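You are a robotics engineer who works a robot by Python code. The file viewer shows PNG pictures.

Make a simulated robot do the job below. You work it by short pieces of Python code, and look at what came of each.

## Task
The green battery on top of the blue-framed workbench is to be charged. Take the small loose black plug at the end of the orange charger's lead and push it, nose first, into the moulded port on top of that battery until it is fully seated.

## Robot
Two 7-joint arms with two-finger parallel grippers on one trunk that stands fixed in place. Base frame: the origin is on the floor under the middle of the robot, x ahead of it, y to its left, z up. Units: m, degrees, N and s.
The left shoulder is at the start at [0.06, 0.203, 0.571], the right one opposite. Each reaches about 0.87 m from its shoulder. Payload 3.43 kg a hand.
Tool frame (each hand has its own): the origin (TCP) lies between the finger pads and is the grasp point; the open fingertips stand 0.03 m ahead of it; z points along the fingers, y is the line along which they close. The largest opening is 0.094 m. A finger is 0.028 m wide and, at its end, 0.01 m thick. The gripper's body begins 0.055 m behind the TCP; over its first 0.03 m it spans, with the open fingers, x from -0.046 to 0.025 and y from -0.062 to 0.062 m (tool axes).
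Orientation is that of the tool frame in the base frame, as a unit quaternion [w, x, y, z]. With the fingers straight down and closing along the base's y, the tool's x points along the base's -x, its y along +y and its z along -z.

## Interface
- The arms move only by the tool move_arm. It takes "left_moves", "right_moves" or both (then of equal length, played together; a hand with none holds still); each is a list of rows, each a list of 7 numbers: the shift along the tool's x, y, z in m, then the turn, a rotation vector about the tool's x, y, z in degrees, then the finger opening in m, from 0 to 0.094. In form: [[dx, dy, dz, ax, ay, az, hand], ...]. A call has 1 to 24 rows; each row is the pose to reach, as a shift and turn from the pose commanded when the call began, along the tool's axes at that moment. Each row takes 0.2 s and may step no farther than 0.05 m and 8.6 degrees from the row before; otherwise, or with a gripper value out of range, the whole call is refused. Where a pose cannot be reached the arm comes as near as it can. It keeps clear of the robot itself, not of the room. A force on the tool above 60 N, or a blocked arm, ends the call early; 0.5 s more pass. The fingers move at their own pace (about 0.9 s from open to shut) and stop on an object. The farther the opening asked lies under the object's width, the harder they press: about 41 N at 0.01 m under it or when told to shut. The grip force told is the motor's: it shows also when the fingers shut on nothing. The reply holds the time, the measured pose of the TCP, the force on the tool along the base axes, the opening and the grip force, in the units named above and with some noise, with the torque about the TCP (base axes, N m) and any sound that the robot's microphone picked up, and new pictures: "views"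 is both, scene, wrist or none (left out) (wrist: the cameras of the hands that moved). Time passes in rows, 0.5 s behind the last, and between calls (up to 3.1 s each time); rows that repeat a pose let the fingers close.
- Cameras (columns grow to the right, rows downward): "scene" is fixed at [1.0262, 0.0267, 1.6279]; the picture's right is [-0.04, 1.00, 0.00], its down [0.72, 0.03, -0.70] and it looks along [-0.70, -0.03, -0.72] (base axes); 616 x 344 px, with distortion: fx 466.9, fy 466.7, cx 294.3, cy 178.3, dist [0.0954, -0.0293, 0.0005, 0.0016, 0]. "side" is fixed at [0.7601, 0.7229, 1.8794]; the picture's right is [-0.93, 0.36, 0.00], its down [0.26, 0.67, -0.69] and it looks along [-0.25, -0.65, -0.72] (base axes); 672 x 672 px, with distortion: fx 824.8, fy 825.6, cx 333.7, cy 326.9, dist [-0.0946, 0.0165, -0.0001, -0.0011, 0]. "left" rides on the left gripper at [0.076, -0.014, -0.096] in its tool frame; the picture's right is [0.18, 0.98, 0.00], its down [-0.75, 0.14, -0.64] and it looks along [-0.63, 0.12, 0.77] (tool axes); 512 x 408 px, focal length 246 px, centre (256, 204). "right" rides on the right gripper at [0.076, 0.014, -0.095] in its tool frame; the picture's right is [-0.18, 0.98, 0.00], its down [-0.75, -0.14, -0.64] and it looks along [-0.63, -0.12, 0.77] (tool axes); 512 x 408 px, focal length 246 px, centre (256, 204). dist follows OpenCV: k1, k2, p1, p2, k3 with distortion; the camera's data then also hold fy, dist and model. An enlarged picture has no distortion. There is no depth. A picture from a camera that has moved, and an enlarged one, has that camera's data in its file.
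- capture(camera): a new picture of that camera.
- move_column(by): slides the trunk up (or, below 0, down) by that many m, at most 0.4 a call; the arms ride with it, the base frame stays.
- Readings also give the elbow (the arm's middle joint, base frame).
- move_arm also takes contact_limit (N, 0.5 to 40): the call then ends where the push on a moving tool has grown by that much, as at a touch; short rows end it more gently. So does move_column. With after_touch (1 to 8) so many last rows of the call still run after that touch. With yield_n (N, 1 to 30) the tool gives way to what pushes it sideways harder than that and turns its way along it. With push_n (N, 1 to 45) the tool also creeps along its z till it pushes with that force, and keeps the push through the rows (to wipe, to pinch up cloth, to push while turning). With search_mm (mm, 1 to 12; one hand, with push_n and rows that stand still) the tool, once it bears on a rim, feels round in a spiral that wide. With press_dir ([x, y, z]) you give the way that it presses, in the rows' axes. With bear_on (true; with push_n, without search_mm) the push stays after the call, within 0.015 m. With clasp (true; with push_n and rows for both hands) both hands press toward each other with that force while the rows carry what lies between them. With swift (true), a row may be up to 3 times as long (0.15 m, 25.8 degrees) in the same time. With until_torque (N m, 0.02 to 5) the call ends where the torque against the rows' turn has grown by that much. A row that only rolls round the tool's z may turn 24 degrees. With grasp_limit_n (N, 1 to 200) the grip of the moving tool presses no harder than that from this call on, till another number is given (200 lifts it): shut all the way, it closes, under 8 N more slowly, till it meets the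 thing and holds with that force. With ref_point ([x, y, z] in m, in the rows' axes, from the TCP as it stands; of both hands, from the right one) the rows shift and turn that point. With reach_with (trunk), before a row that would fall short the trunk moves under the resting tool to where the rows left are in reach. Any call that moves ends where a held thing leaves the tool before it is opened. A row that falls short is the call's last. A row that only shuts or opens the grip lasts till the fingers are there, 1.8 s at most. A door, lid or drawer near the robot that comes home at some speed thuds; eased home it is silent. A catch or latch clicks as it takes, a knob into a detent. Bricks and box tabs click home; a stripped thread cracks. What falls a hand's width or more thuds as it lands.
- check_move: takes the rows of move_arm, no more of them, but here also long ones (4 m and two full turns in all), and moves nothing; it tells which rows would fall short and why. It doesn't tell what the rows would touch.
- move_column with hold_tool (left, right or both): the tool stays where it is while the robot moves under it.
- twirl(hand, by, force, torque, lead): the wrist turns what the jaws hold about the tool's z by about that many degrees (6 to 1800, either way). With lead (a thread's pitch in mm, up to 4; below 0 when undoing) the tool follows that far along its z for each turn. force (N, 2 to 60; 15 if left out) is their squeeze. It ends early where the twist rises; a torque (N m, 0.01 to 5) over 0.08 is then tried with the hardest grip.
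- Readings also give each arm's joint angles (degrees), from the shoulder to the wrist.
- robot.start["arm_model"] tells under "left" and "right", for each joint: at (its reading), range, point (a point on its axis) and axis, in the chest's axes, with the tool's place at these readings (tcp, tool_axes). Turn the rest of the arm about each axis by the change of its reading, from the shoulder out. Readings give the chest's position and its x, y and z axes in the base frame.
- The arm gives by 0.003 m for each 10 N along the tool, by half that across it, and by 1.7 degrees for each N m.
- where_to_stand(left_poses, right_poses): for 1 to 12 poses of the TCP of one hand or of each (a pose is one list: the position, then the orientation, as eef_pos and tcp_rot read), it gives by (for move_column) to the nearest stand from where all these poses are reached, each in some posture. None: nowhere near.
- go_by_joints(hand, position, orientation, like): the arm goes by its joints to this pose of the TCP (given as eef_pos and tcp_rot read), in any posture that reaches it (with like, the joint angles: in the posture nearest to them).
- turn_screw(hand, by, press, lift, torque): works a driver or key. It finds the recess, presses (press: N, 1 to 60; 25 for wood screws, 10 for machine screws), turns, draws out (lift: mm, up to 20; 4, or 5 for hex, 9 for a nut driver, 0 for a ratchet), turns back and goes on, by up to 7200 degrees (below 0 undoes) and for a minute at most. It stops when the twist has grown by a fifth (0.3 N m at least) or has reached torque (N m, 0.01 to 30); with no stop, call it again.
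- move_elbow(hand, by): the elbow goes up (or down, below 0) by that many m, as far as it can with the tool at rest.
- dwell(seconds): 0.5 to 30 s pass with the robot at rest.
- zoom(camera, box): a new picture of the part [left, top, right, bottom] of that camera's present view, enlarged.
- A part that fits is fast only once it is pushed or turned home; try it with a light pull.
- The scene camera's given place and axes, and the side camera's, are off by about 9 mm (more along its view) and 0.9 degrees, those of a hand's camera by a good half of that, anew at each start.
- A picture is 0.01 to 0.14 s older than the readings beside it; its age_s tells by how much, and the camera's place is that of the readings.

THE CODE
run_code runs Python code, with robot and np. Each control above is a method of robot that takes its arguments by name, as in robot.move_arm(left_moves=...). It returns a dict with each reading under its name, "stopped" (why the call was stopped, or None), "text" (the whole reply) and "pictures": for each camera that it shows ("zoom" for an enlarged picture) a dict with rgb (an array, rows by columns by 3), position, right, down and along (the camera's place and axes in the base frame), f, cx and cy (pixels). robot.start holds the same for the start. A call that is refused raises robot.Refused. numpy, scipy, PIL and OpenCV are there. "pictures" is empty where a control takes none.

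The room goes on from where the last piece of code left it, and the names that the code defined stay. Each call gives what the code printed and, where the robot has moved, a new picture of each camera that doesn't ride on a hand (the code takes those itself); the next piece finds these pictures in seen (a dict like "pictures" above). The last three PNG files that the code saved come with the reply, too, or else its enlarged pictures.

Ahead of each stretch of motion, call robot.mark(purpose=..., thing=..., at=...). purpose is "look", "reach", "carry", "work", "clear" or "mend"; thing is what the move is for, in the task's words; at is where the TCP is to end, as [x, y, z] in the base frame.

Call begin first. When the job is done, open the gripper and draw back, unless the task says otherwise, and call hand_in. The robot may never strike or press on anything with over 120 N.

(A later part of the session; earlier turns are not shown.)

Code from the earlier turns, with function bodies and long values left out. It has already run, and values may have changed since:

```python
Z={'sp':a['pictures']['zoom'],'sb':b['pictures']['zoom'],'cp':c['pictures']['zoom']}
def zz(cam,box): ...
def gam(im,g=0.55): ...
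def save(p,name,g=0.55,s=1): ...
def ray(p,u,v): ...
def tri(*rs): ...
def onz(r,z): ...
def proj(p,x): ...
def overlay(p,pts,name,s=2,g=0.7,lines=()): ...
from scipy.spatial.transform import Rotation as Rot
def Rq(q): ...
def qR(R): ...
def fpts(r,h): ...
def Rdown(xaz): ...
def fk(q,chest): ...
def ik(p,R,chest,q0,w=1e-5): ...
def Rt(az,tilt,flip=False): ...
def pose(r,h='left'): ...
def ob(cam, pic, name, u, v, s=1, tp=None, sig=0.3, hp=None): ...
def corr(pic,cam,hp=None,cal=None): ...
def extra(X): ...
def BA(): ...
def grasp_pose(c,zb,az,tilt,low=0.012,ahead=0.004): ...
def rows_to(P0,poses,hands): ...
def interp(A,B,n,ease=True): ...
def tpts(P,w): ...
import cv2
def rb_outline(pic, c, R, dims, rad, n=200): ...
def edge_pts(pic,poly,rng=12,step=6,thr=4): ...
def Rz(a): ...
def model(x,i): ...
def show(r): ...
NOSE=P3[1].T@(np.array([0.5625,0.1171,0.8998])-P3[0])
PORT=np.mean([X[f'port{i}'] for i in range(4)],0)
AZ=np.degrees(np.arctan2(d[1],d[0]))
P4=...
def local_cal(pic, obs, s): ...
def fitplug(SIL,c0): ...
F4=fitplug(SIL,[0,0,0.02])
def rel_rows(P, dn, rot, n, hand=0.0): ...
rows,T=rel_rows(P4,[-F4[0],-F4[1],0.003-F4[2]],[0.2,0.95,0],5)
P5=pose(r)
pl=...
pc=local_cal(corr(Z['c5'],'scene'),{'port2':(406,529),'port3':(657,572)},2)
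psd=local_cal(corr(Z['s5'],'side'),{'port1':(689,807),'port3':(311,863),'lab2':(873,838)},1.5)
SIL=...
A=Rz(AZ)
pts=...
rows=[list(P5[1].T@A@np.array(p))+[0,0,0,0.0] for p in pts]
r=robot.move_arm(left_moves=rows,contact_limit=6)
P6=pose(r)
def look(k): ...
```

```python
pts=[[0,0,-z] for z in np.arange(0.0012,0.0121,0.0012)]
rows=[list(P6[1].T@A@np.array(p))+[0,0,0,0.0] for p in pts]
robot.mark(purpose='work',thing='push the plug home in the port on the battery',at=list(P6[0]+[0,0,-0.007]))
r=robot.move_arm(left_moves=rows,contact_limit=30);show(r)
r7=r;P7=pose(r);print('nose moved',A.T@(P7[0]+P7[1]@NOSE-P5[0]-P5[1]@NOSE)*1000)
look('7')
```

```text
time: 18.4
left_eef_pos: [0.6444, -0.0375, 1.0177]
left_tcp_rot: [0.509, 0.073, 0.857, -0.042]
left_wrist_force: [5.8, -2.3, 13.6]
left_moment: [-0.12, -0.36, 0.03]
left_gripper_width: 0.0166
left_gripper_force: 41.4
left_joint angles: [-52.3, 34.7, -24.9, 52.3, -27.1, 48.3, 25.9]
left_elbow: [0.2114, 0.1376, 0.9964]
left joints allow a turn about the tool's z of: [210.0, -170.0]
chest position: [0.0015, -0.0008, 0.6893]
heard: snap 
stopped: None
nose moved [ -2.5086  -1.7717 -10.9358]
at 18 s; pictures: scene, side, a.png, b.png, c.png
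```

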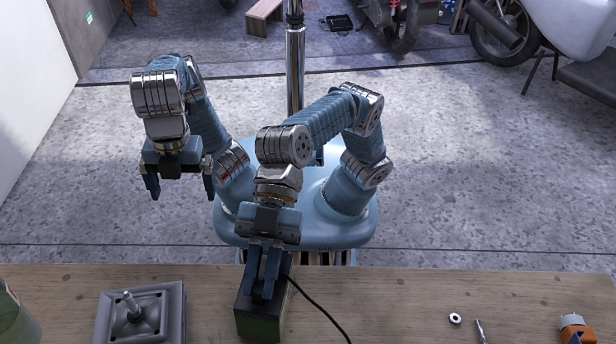

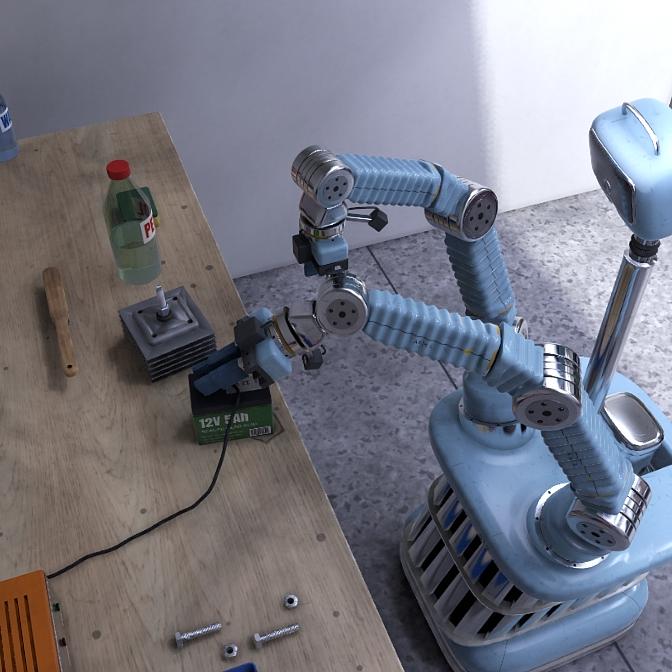

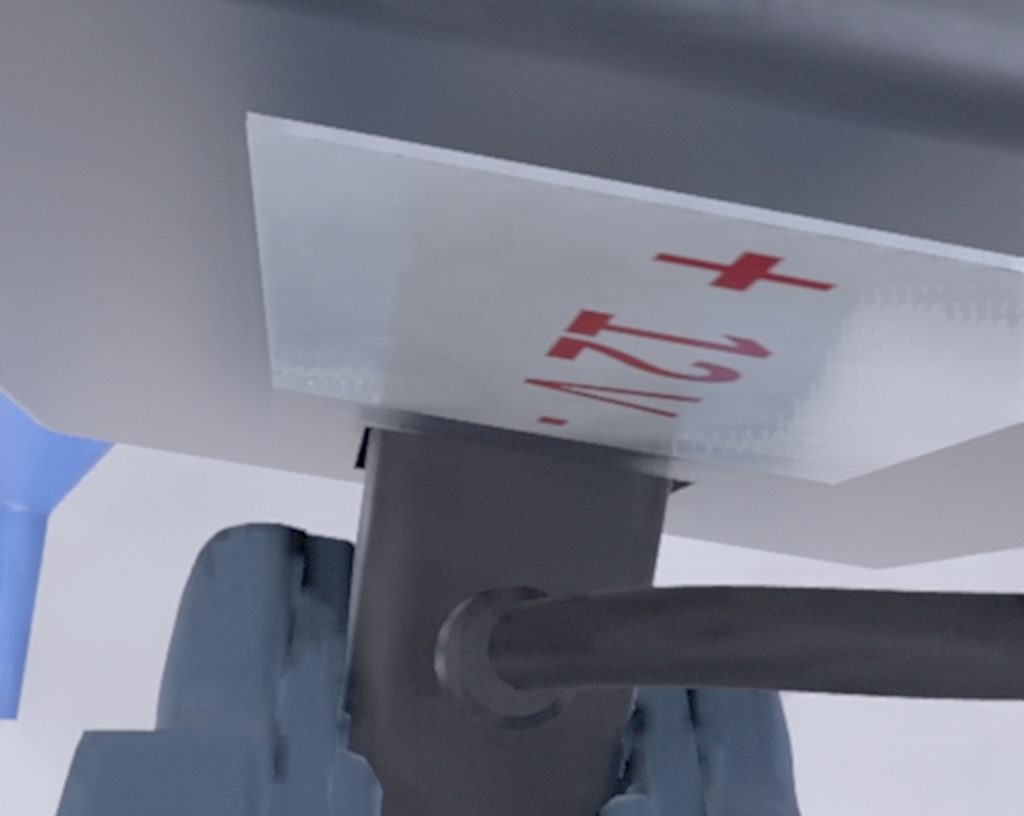

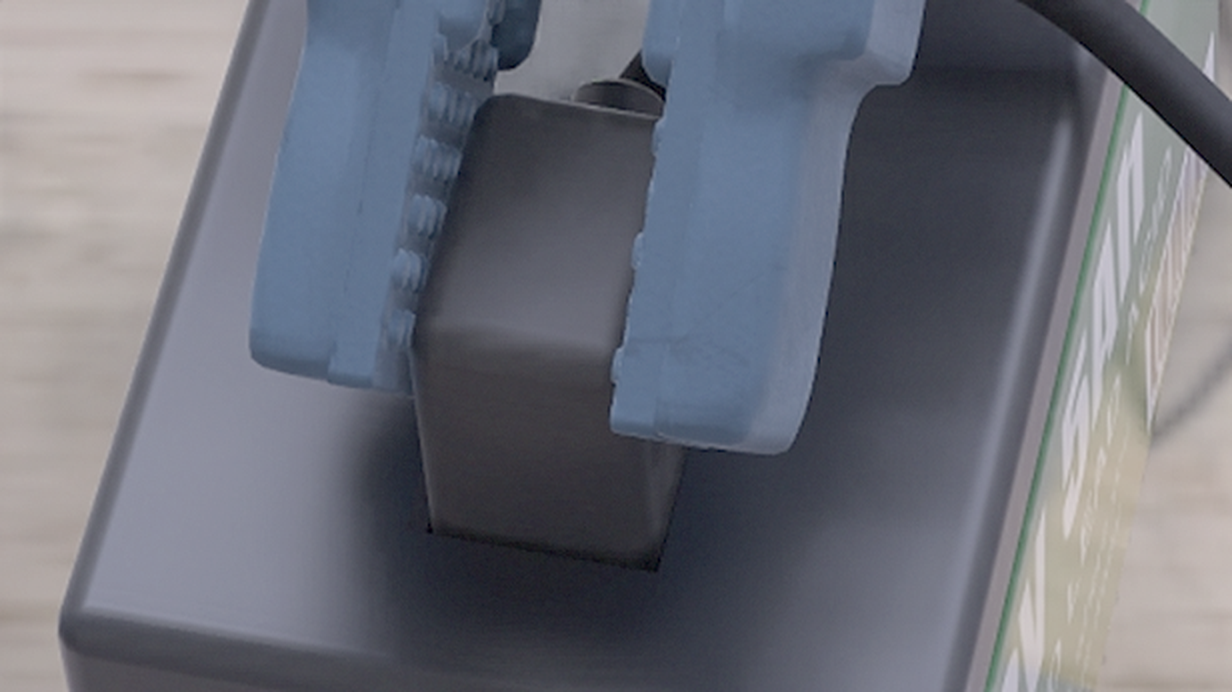

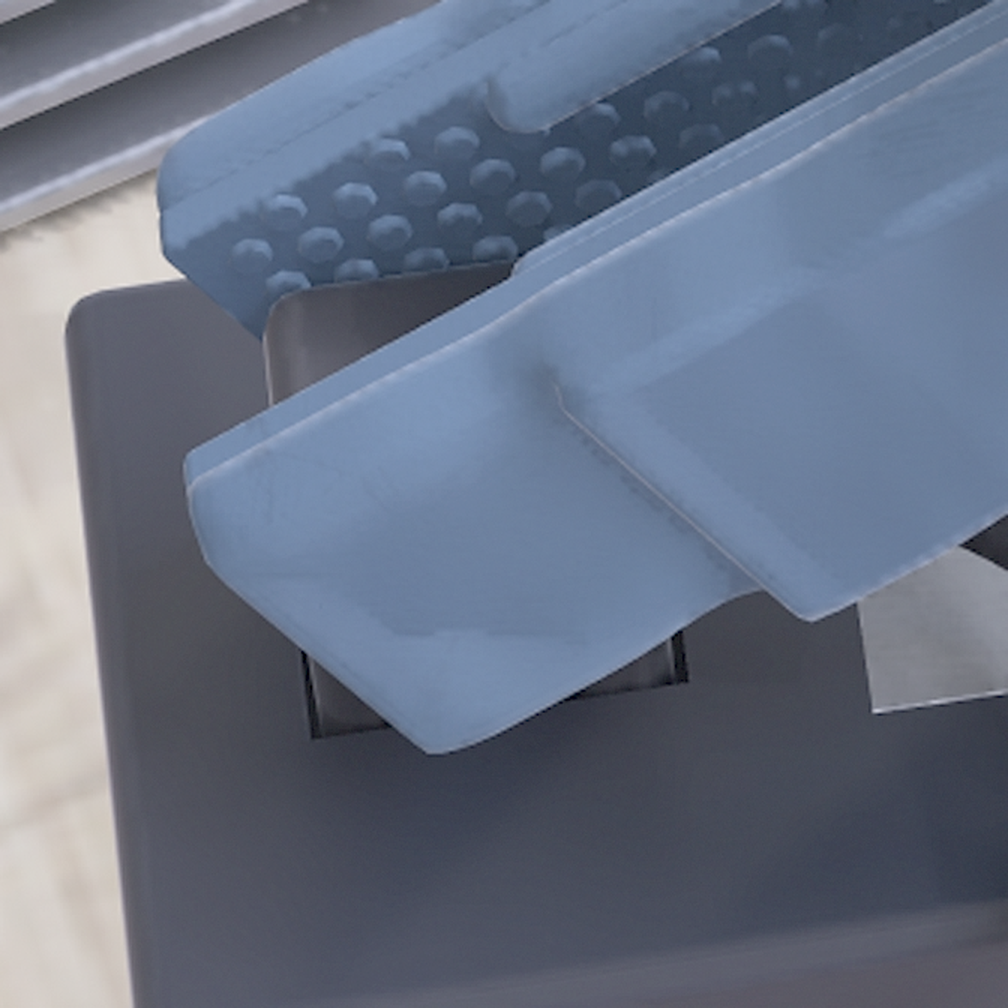

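```python
def like(pic,ref):
    o=dict(pic)
    for k in('position','right','down','along'): o[k]=ref[k]
    return o
pl7=local_cal(corr(Z['l7'],'left',P7),{'port0':(365,427),'port1':(694,483),'port2':(354,467),'lab3':(272,387),'lab2':(834,484),'lab0':(247,126)},2)
SIL7=[(pl7,2,SIL[0][2]),
     (like(Z['c7'],pc),2,[(508,94),(565,102),(650,115),(448,195),(413,340),(418,420),(428,510),(680,470)]),
     (like(Z['s7'],psd),1.5,[(264,340),(270,400),(308,288),(430,271),(500,262),(312,665),(319,725),(670,645),(674,675)])]
F7=fitplug(SIL7,[0,0,-0.007])
F7b=fitplug(SIL7[1:],[0,0,-0.007])
cb=corr(Z['cb'],'scene');sp=corr(Z['sport'],'side')
for s,t in [((474,256),(398,360)),((446,358),(292,376)),((385,166),(467,272))]:
    print('floor',(tri(ray(cb,s[0]/1.5,s[1]/1.5),ray(sp,*t))[0]-PORT)*1000)
Z['lamp']=zz('side',[20,570,110,660]);save(Z['lamp'],'a.png',g=0.9)
```

```text
cal [-2.3275 -0.8424  0.523 ] [-0.0641  0.0003  0.1767] res [ 0.9  0.3  1.3  1.  -0.7  0.5 -0.6 -1.4 -0.6 -1.  -0.3  0.6]
nose in port frame mm [ 0.1692  0.0062 -7.9893] rot [ 0.2854 -0.6988 -0.0011] dims [24.1118 17.8443 33.7869] 
res [ 0.1  0.4  0.9  0.1 -0.1  0.3  1.  -0.8 -0.2  0.3 -1.  -0.5  0.1  0.7  0.6 -2.2  0.5  1.5 -1.6  0.4  0.5  0.2  0.4  0.1 -1.1  0.1 -0.1 -0.   0.6
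  0.2  1.9]
nose in port frame mm [ 0.3012 -0.3389 -7.5653] rot [-0.5156 -1.0051  1.1597] dims [24.0763 17.9246 33.4169] 
res [-0.3  0.1  0.3  0.4 -0.9  0.7  0.3  0.4 -0.2  0.8  0.4 -0.  -0.6 -0.6  0.3  0.   0.1  0.4  0.6  0.1]
floor [-4.7694  0.7708 -7.9731]
floor [ 5.1129 -0.925  -7.9902]
floor [-13.7486  -7.757   -8.3784]
at 18 s; pictures: a.png
```

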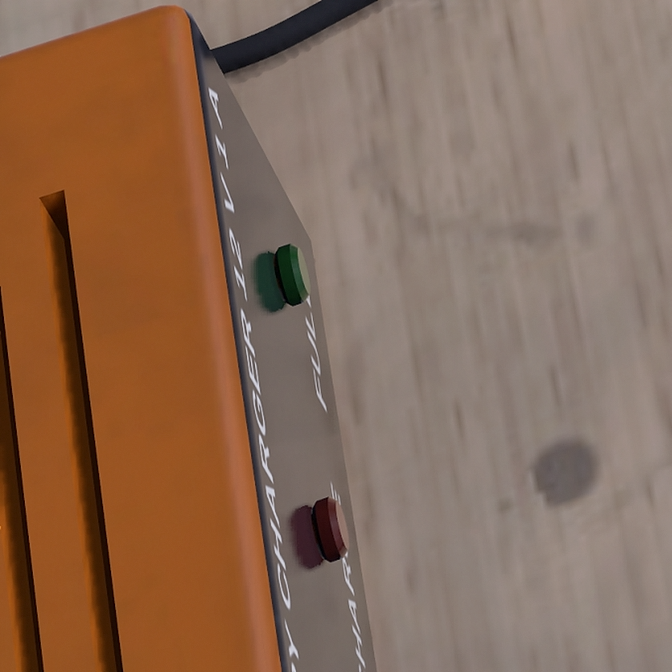

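```python
pts=[[0.0004*i,0,-0.0013*i] for i in (1,2,3)]
rows=[list(P6[1].T@A@np.array(p))+[0,0,0,0.0] for p in pts]
r=robot.move_arm(left_moves=rows,contact_limit=14);show(r)
r8=r;P8=pose(r);print('nose moved',A.T@(P8[0]+P8[1]@NOSE-P5[0]-P5[1]@NOSE)*1000)
look('8')
def shift(a,b,box):
    g=lambda p:cv2.GaussianBlur(p['rgb'].astype(np.float32).mean(2),(0,0),1)
    l,t,rr,bb=box;T_=g(a)[t:bb,l:rr];m=cv2.matchTemplate(g(b),T_,cv2.TM_CCOEFF_NORMED);y,x_=np.unravel_index(m.argmax(),m.shape)
    sub=lambda u,v,w:0.5*(u-w)/(u-2*v+w)
    return np.array([x_+sub(*m[y,x_-1:x_+2])-l,y+sub(*m[y-1:y+2,x_])-t]),m.max()
print('side px (10/mm)',shift(Z['s7'],Z['s8'],(165,175,330,280)),shift(Z['s7'],Z['s8'],(570,440,650,490)))
print('scene px (6/mm)',shift(Z['c7'],Z['c8'],(200,35,340,190)))
```

```text
time: 19.2
left_eef_pos: [0.6443, -0.0374, 1.0175]
left_tcp_rot: [0.51, 0.072, 0.856, -0.043]
left_wrist_force: [3.7, -2.3, 21.4]
left_moment: [-0.11, -0.37, 0.01]
left_gripper_width: 0.0166
left_gripper_force: 40.6
left_joint angles: [-52.2, 34.5, -24.9, 52.8, -27.2, 47.7, 26.1]
left_elbow: [0.2079, 0.1374, 0.9971]
left joints allow a turn about the tool's z of: [210.0, -170.0]
chest position: [0.0003, -0.001, 0.6901] 
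stopped: None
nose moved [ -2.5067  -1.7798 -11.0936]
side px (10/mm) (array([2.007 , 1.9208]), np.float32(0.99611306)) (array([0.7465, 0.2574]), np.float32(0.96315205))
scene px (6/mm) (array([ 1.1211, -0.1997]), np.float32(0.990499))
at 19 s; pictures: scene, side, a.png, b.png, c.png
```

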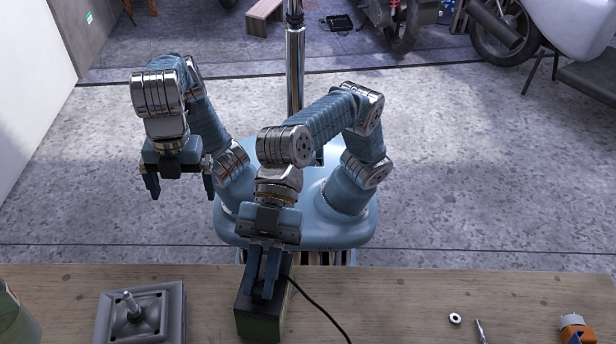

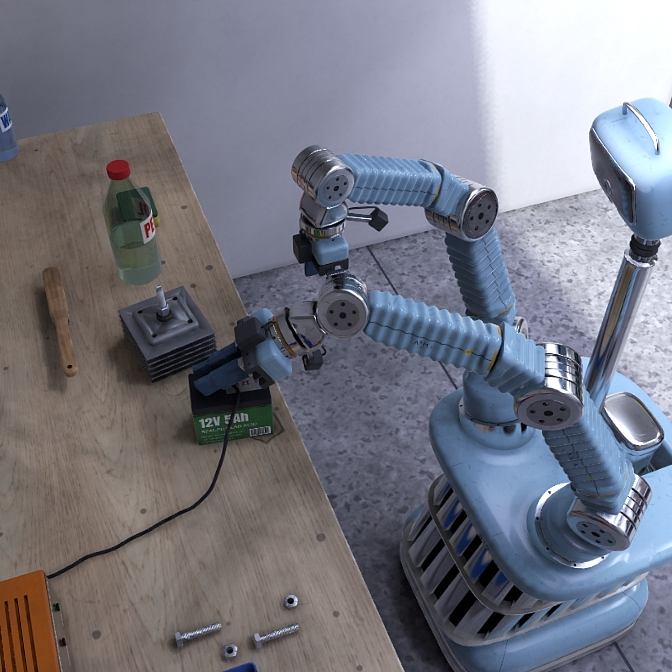

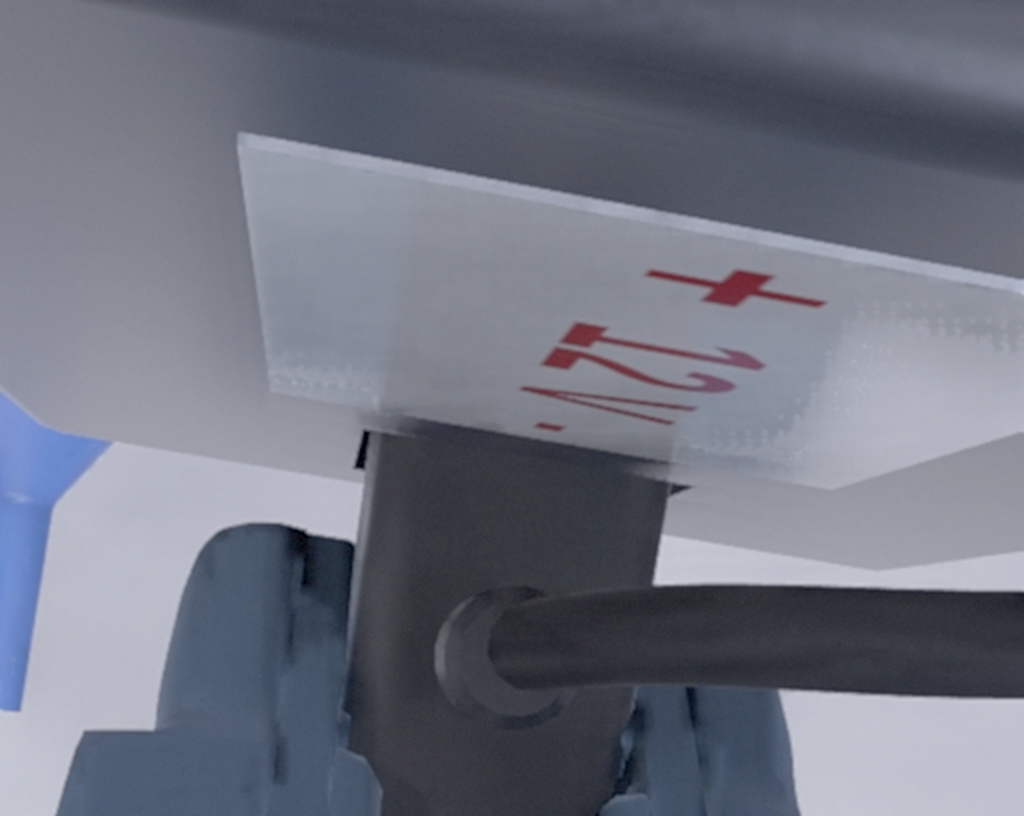

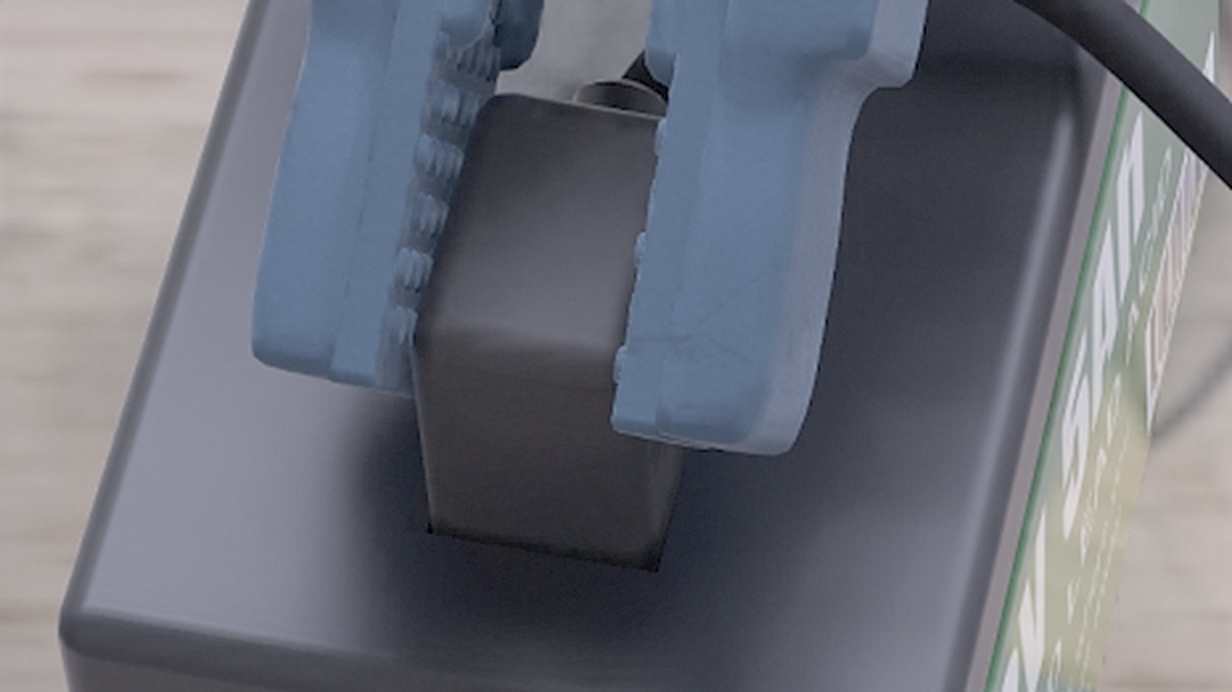

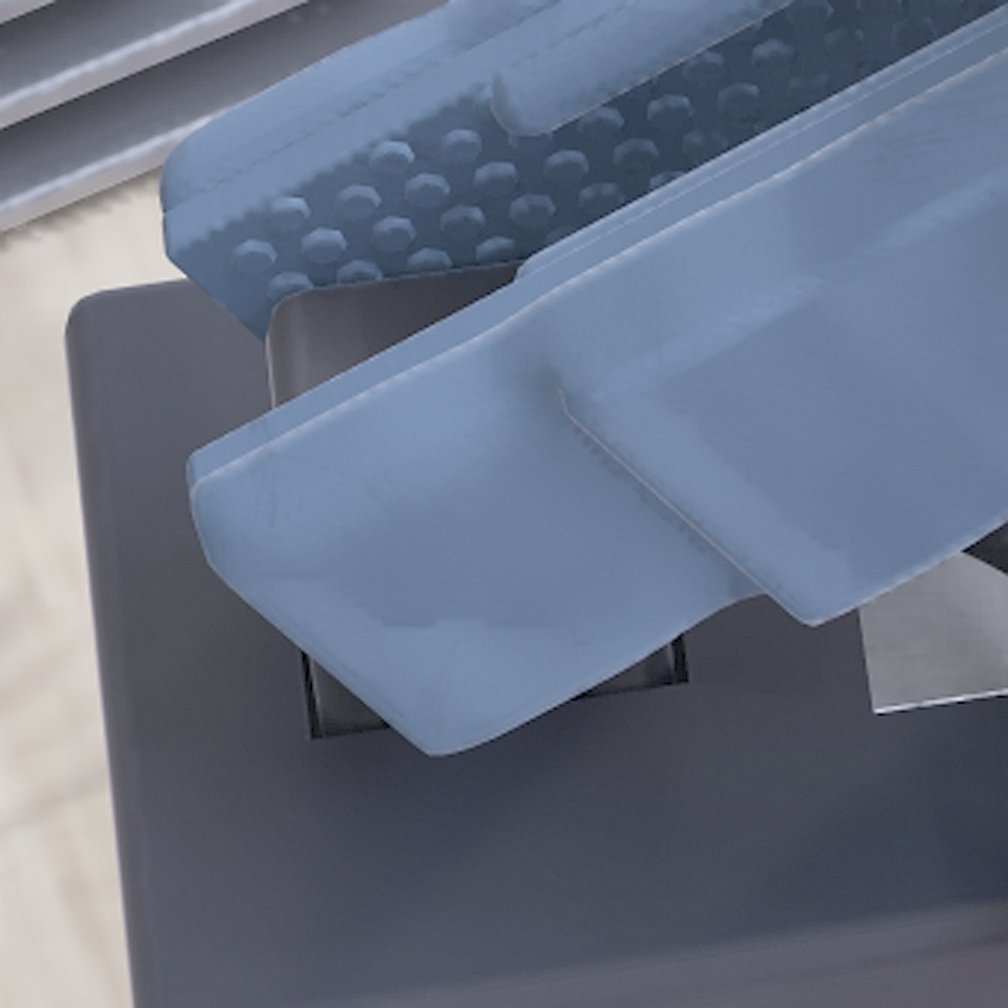

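```python
pts=[[-0.0006*min(1,z/0.006),0,z] for z in (0.003,0.006,0.0085,0.010,0.0108)]
rows=[list(P6[1].T@A@np.array(p))+[0,0,0,0.0] for p in pts]
robot.mark(purpose='work',thing='light pull on the seated plug',at=list(P8[0]))
r=robot.move_arm(left_moves=rows);show(r)
r9=r;P9=pose(r);print('nose moved',A.T@(P9[0]+P9[1]@NOSE-P5[0]-P5[1]@NOSE)*1000)
look('9')
print('side px (10/mm)',shift(Z['s7'],Z['s9'],(165,175,330,280)),shift(Z['s7'],Z['s9'],(570,440,650,490)))
print('scene px (6/mm)',shift(Z['c7'],Z['c9'],(200,35,340,190)))
```

```text
time: 20.5
left_eef_pos: [0.6464, -0.0369, 1.0163]
left_tcp_rot: [0.5, 0.074, 0.862, -0.041]
left_wrist_force: [-0.4, 0.5, -1.5]
left_moment: [-0.03, -0.02, 0.01]
left_gripper_width: 0.0166
left_gripper_force: 41.4
left_joint angles: [-51.5, 35.6, -24.1, 49.9, -26.1, 50.6, 24.6]
left_elbow: [0.2105, 0.134, 0.9913]
left joints allow a turn about the tool's z of: [200.0, -170.0]
chest position: [0.0006, -0.0013, 0.6901] 
stopped: None
nose moved [ -1.4616  -0.8158 -12.6226]
side px (10/mm) (array([-4.5233,  1.1957]), np.float32(0.9942832)) (array([0.8123, 0.2511]), np.float32(0.968171))
scene px (6/mm) (array([-0.6264,  2.4165]), np.float32(0.9740995))
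at 20 s; pictures: scene, side, a.png, b.png, c.png
```

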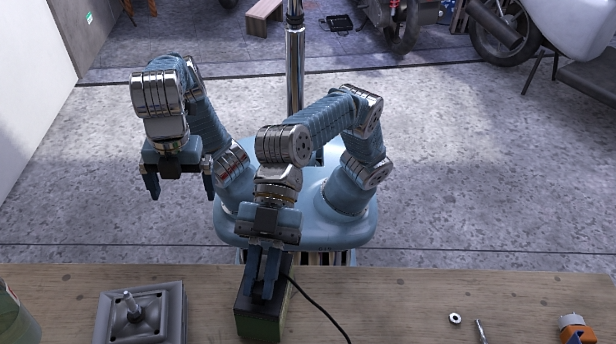

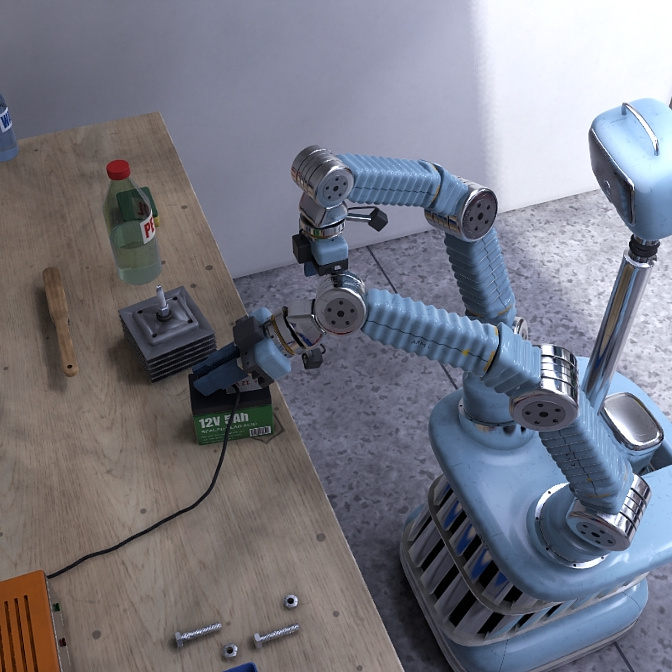

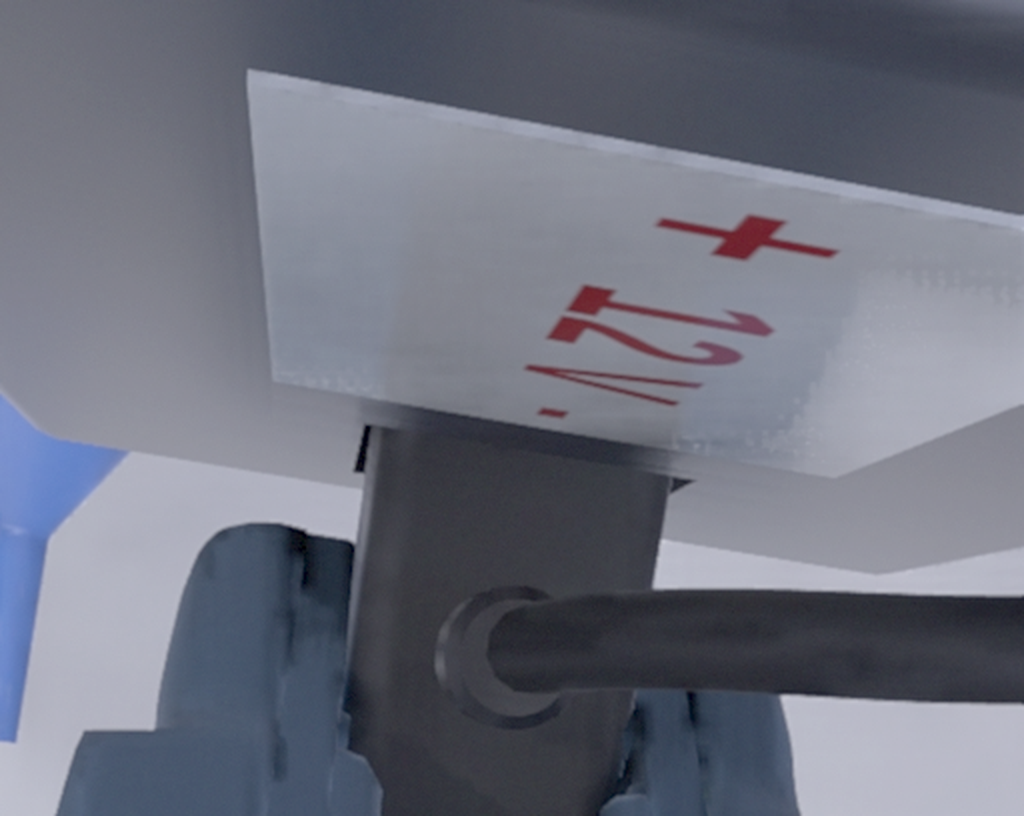

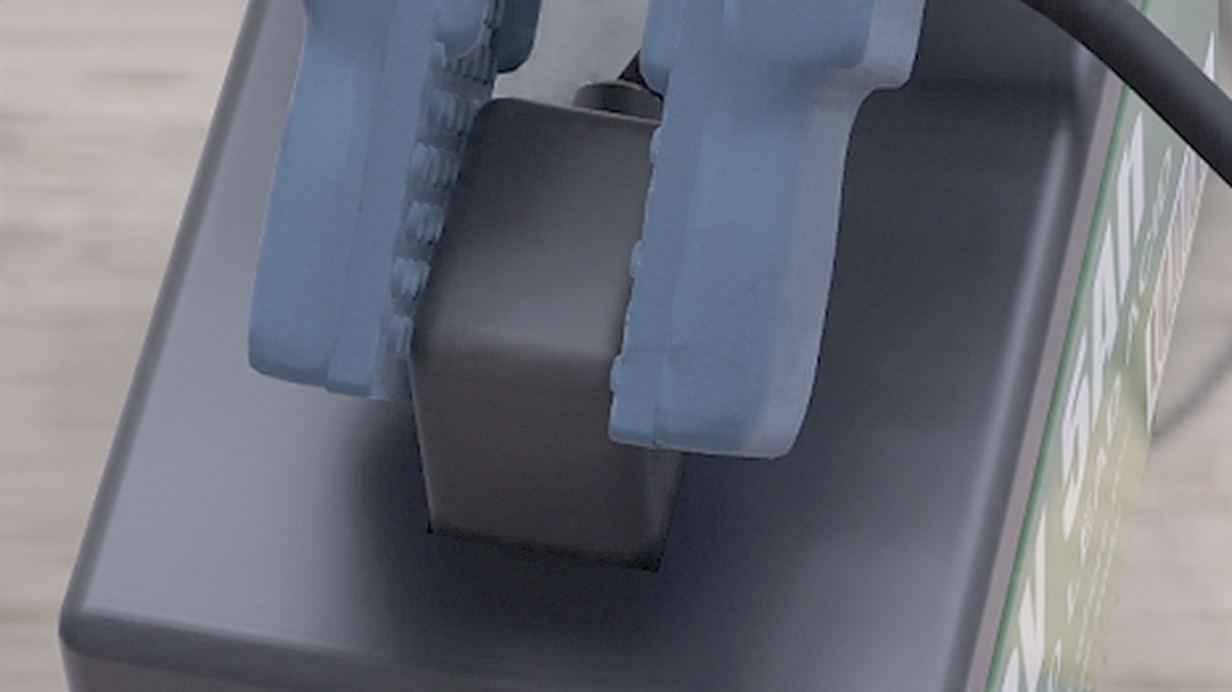

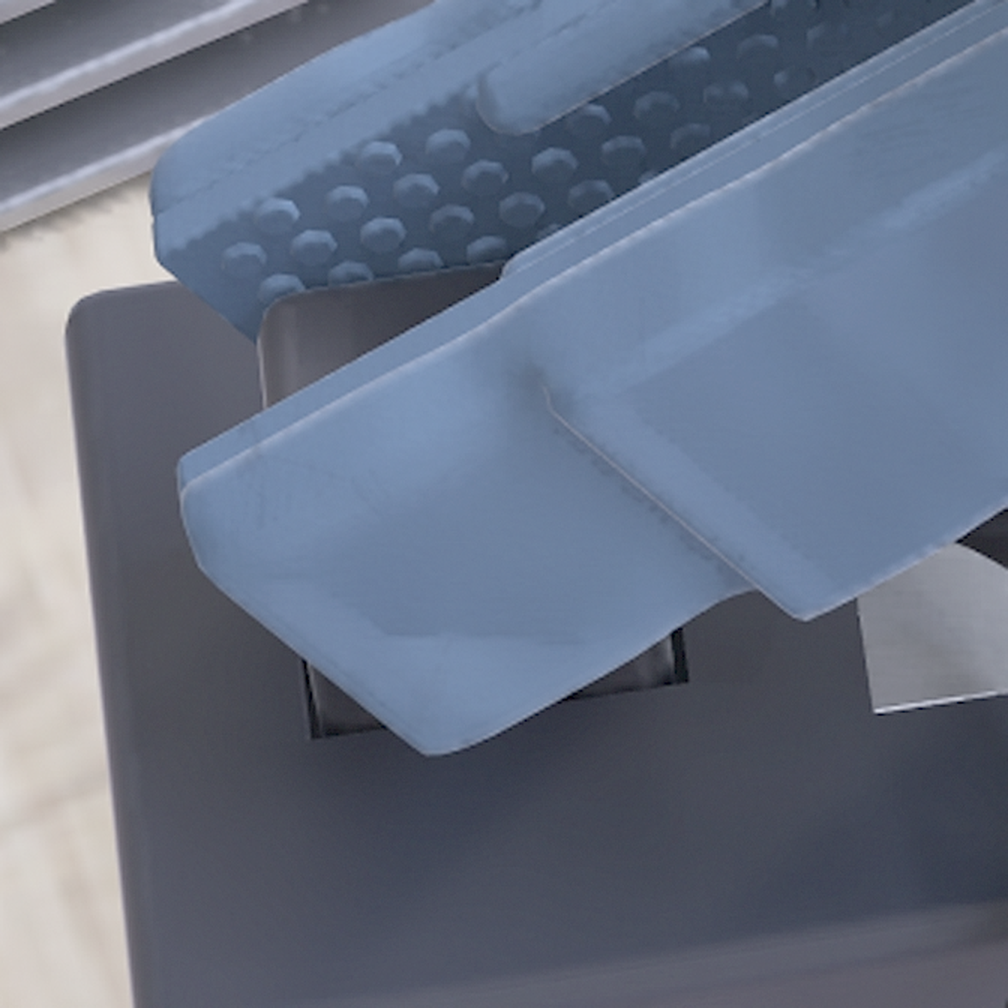

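```python
rows=[list(P6[1].T@np.array([0,0,0.001]))+[0,0,0,0.0]]
r=robot.move_arm(left_moves=rows);show(r)
r10=r;P10=pose(r);print('nose moved',A.T@(P10[0]+P10[1]@NOSE-P5[0]-P5[1]@NOSE)*1000)
look('10')
print('side px (10/mm)',shift(Z['s9'],Z['s10'],(165,175,330,280)),shift(Z['s9'],Z['s10'],(570,440,650,490)))
print('scene px (6/mm)',shift(Z['c9'],Z['c10'],(200,35,340,190)))
```

```text
time: 20.9
left_eef_pos: [0.6465, -0.037, 1.0165]
left_tcp_rot: [0.498, 0.074, 0.863, -0.04]
left_wrist_force: [-0.6, 0.0, -3.5]
left_moment: [-0.02, 0.1, -0.04]
left_gripper_width: 0.0166
left_gripper_force: 40.9
left_joint angles: [-51.3, 35.8, -24.0, 49.4, -26.0, 51.1, 24.4]
left_elbow: [0.2133, 0.1315, 0.9898]
left joints allow a turn about the tool's z of: [200.0, -170.0]
chest position: [0.0007, -0.0013, 0.6901] 
stopped: None
nose moved [ -1.5298  -0.8304 -12.4835]
side px (10/mm) (array([-1.6223, -0.0393]), np.float32(0.9965447)) (array([-0.0123, -0.0013]), np.float32(0.9998245))
scene px (6/mm) (array([-0.2272,  0.21  ]), np.float32(0.99383307))
at 21 s; pictures: scene, side, a.png, b.png, c.png
```

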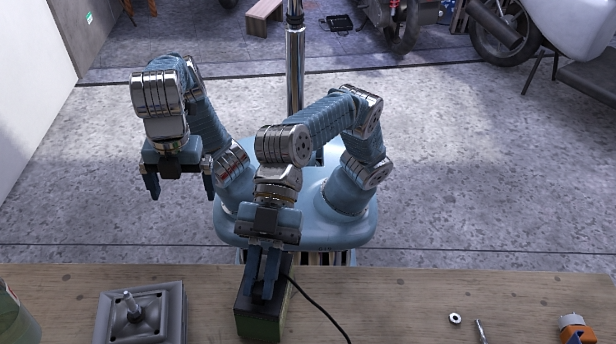

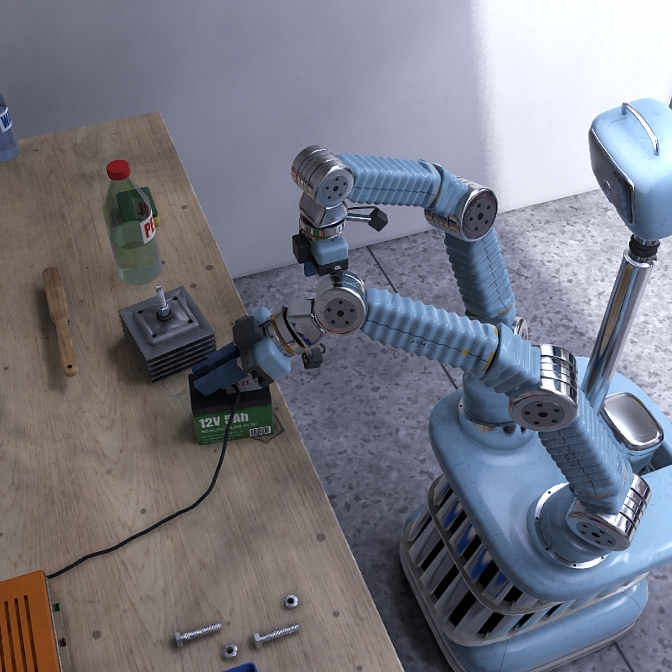

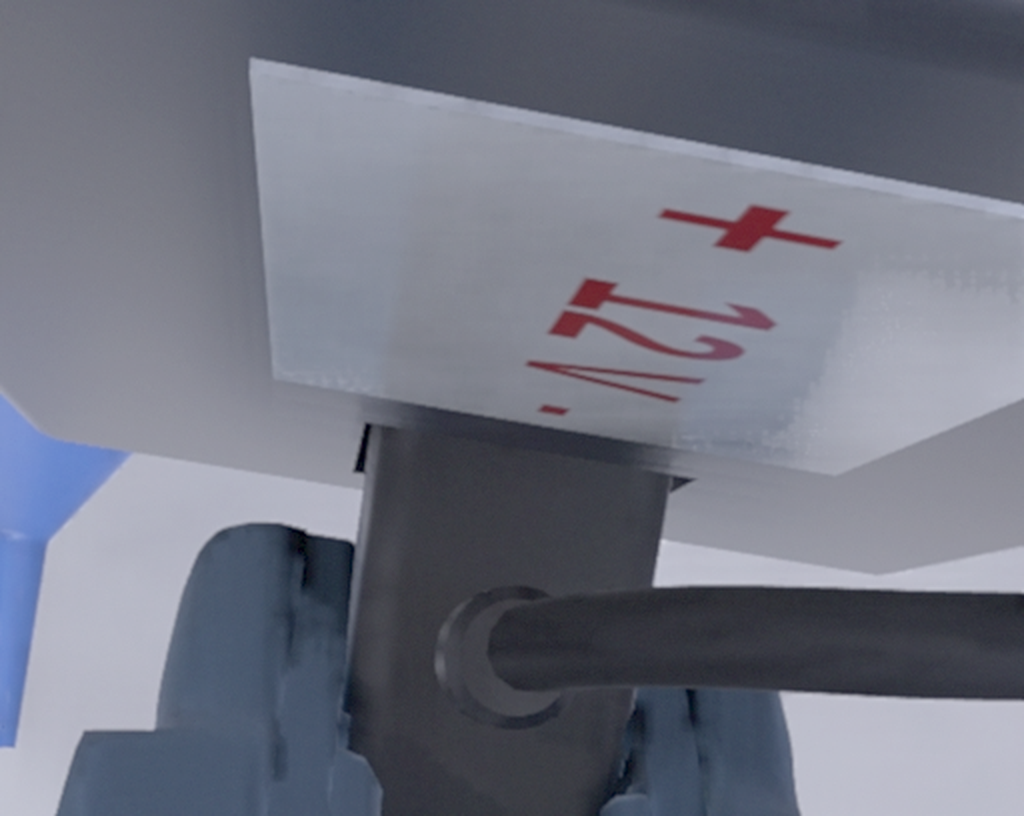

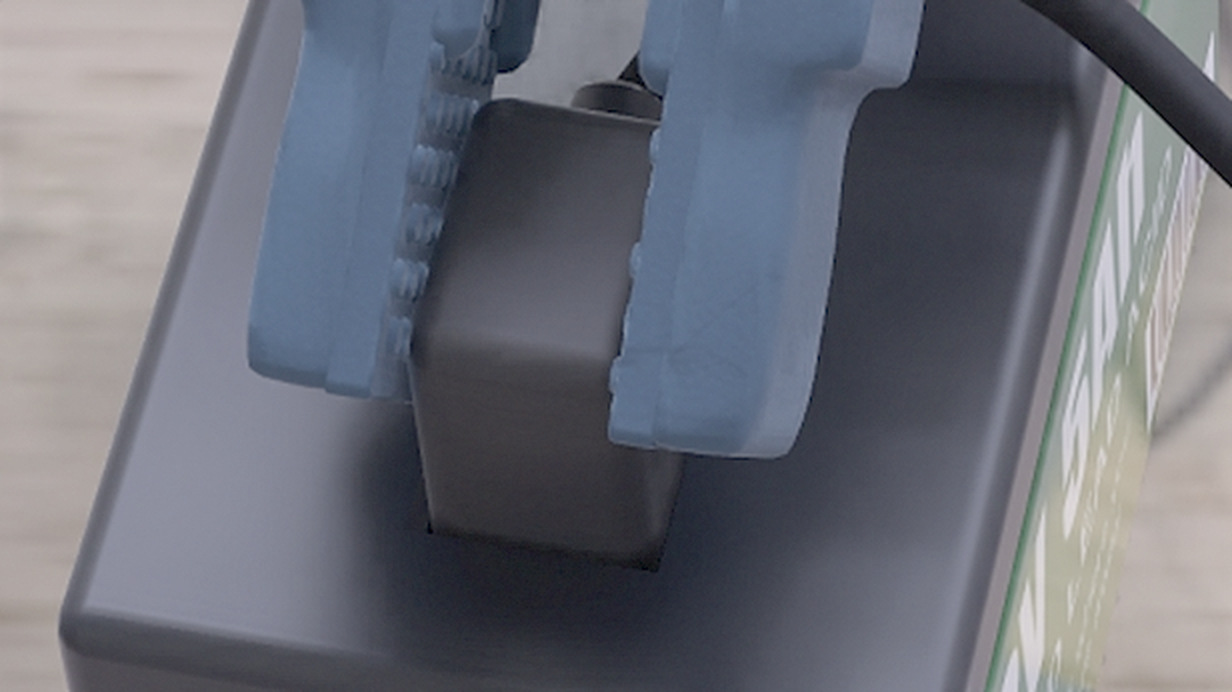

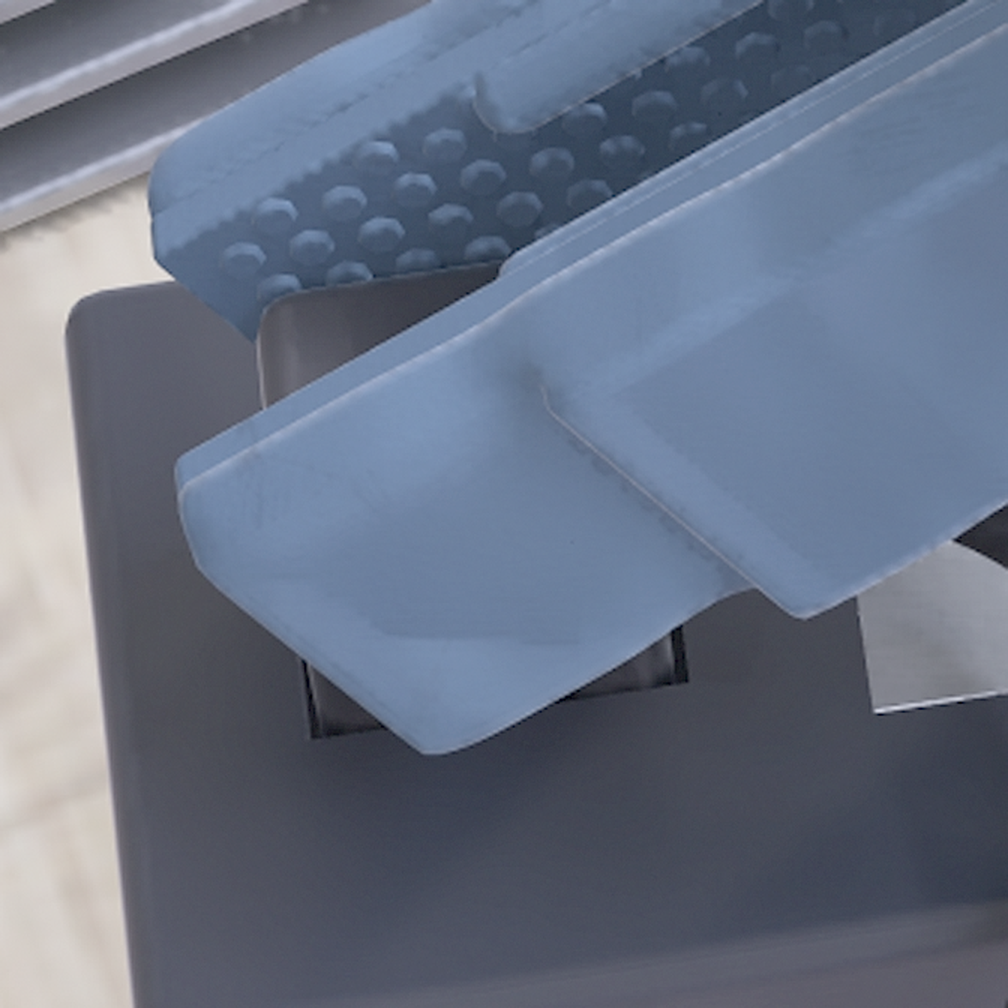

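```python
pts=[([0,0,-0.0015],0.034),([-0.004,0,0.005],0.04),([-0.014,0,0.018],0.046),([-0.032,0,0.033],0.055),([-0.06,0.005,0.048],0.066),([-0.092,0.014,0.058],0.078),([-0.12,0.024,0.063],0.088),([-0.135,0.03,0.065],0.094)]
rows=[list(P6[1].T@A@np.array(p))+[0,0,0,h] for p,h in pts]
rows=[rows[0][:6]+[0.0]]+rows
chk=robot.check_move(left_moves=rows)['text'];print(chk)
assert chk.startswith('every')
robot.mark(purpose='clear',thing='the seated plug',at=list(P10[0]+A@pts[-1][0]))
r=robot.move_arm(left_moves=rows,views='wrist');show(r)
P11=pose(r)
uv=proj(corr(r['pictures']['left'],'left',P11),PORT+[0,0,0.01]);print(uv)
Z['l11']=zz('left',[int(uv[0]-45),max(0,int(uv[1]-36)),int(uv[0]+45),int(uv[1]+36)]);Z['c11']=zz('scene',[230,276,294,312]);Z['s11']=zz('side',[185,360,233,408])
save(Z['l11'],'a.png',s=2);save(Z['c11'],'b.png',s=2);save(Z['s11'],'c.png',s=1.5)
```

```text
every row is in reach
time: 23.3
left_eef_pos: [0.5162, 0.0154, 1.086]
left_tcp_rot: [0.498, 0.075, 0.863, -0.04]
left_wrist_force: [0.3, 0.4, -0.3]
left_moment: [0.03, 0.0, 0.0]
left_gripper_width: 0.0939
left_gripper_force: 0.1
left_joint angles: [-68.4, 15.2, -27.1, 66.4, -38.1, 60.1, 30.9]
left_elbow: [0.1228, 0.2172, 1.0296]
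left joints allow a turn about the tool's z of: [210.0, -190.0]
chest position: [0.0003, -0.0011, 0.6902] 
stopped: None
[224.8777  81.2194]
at 23 s; pictures: scene, side, a.png, b.png, c.png
```

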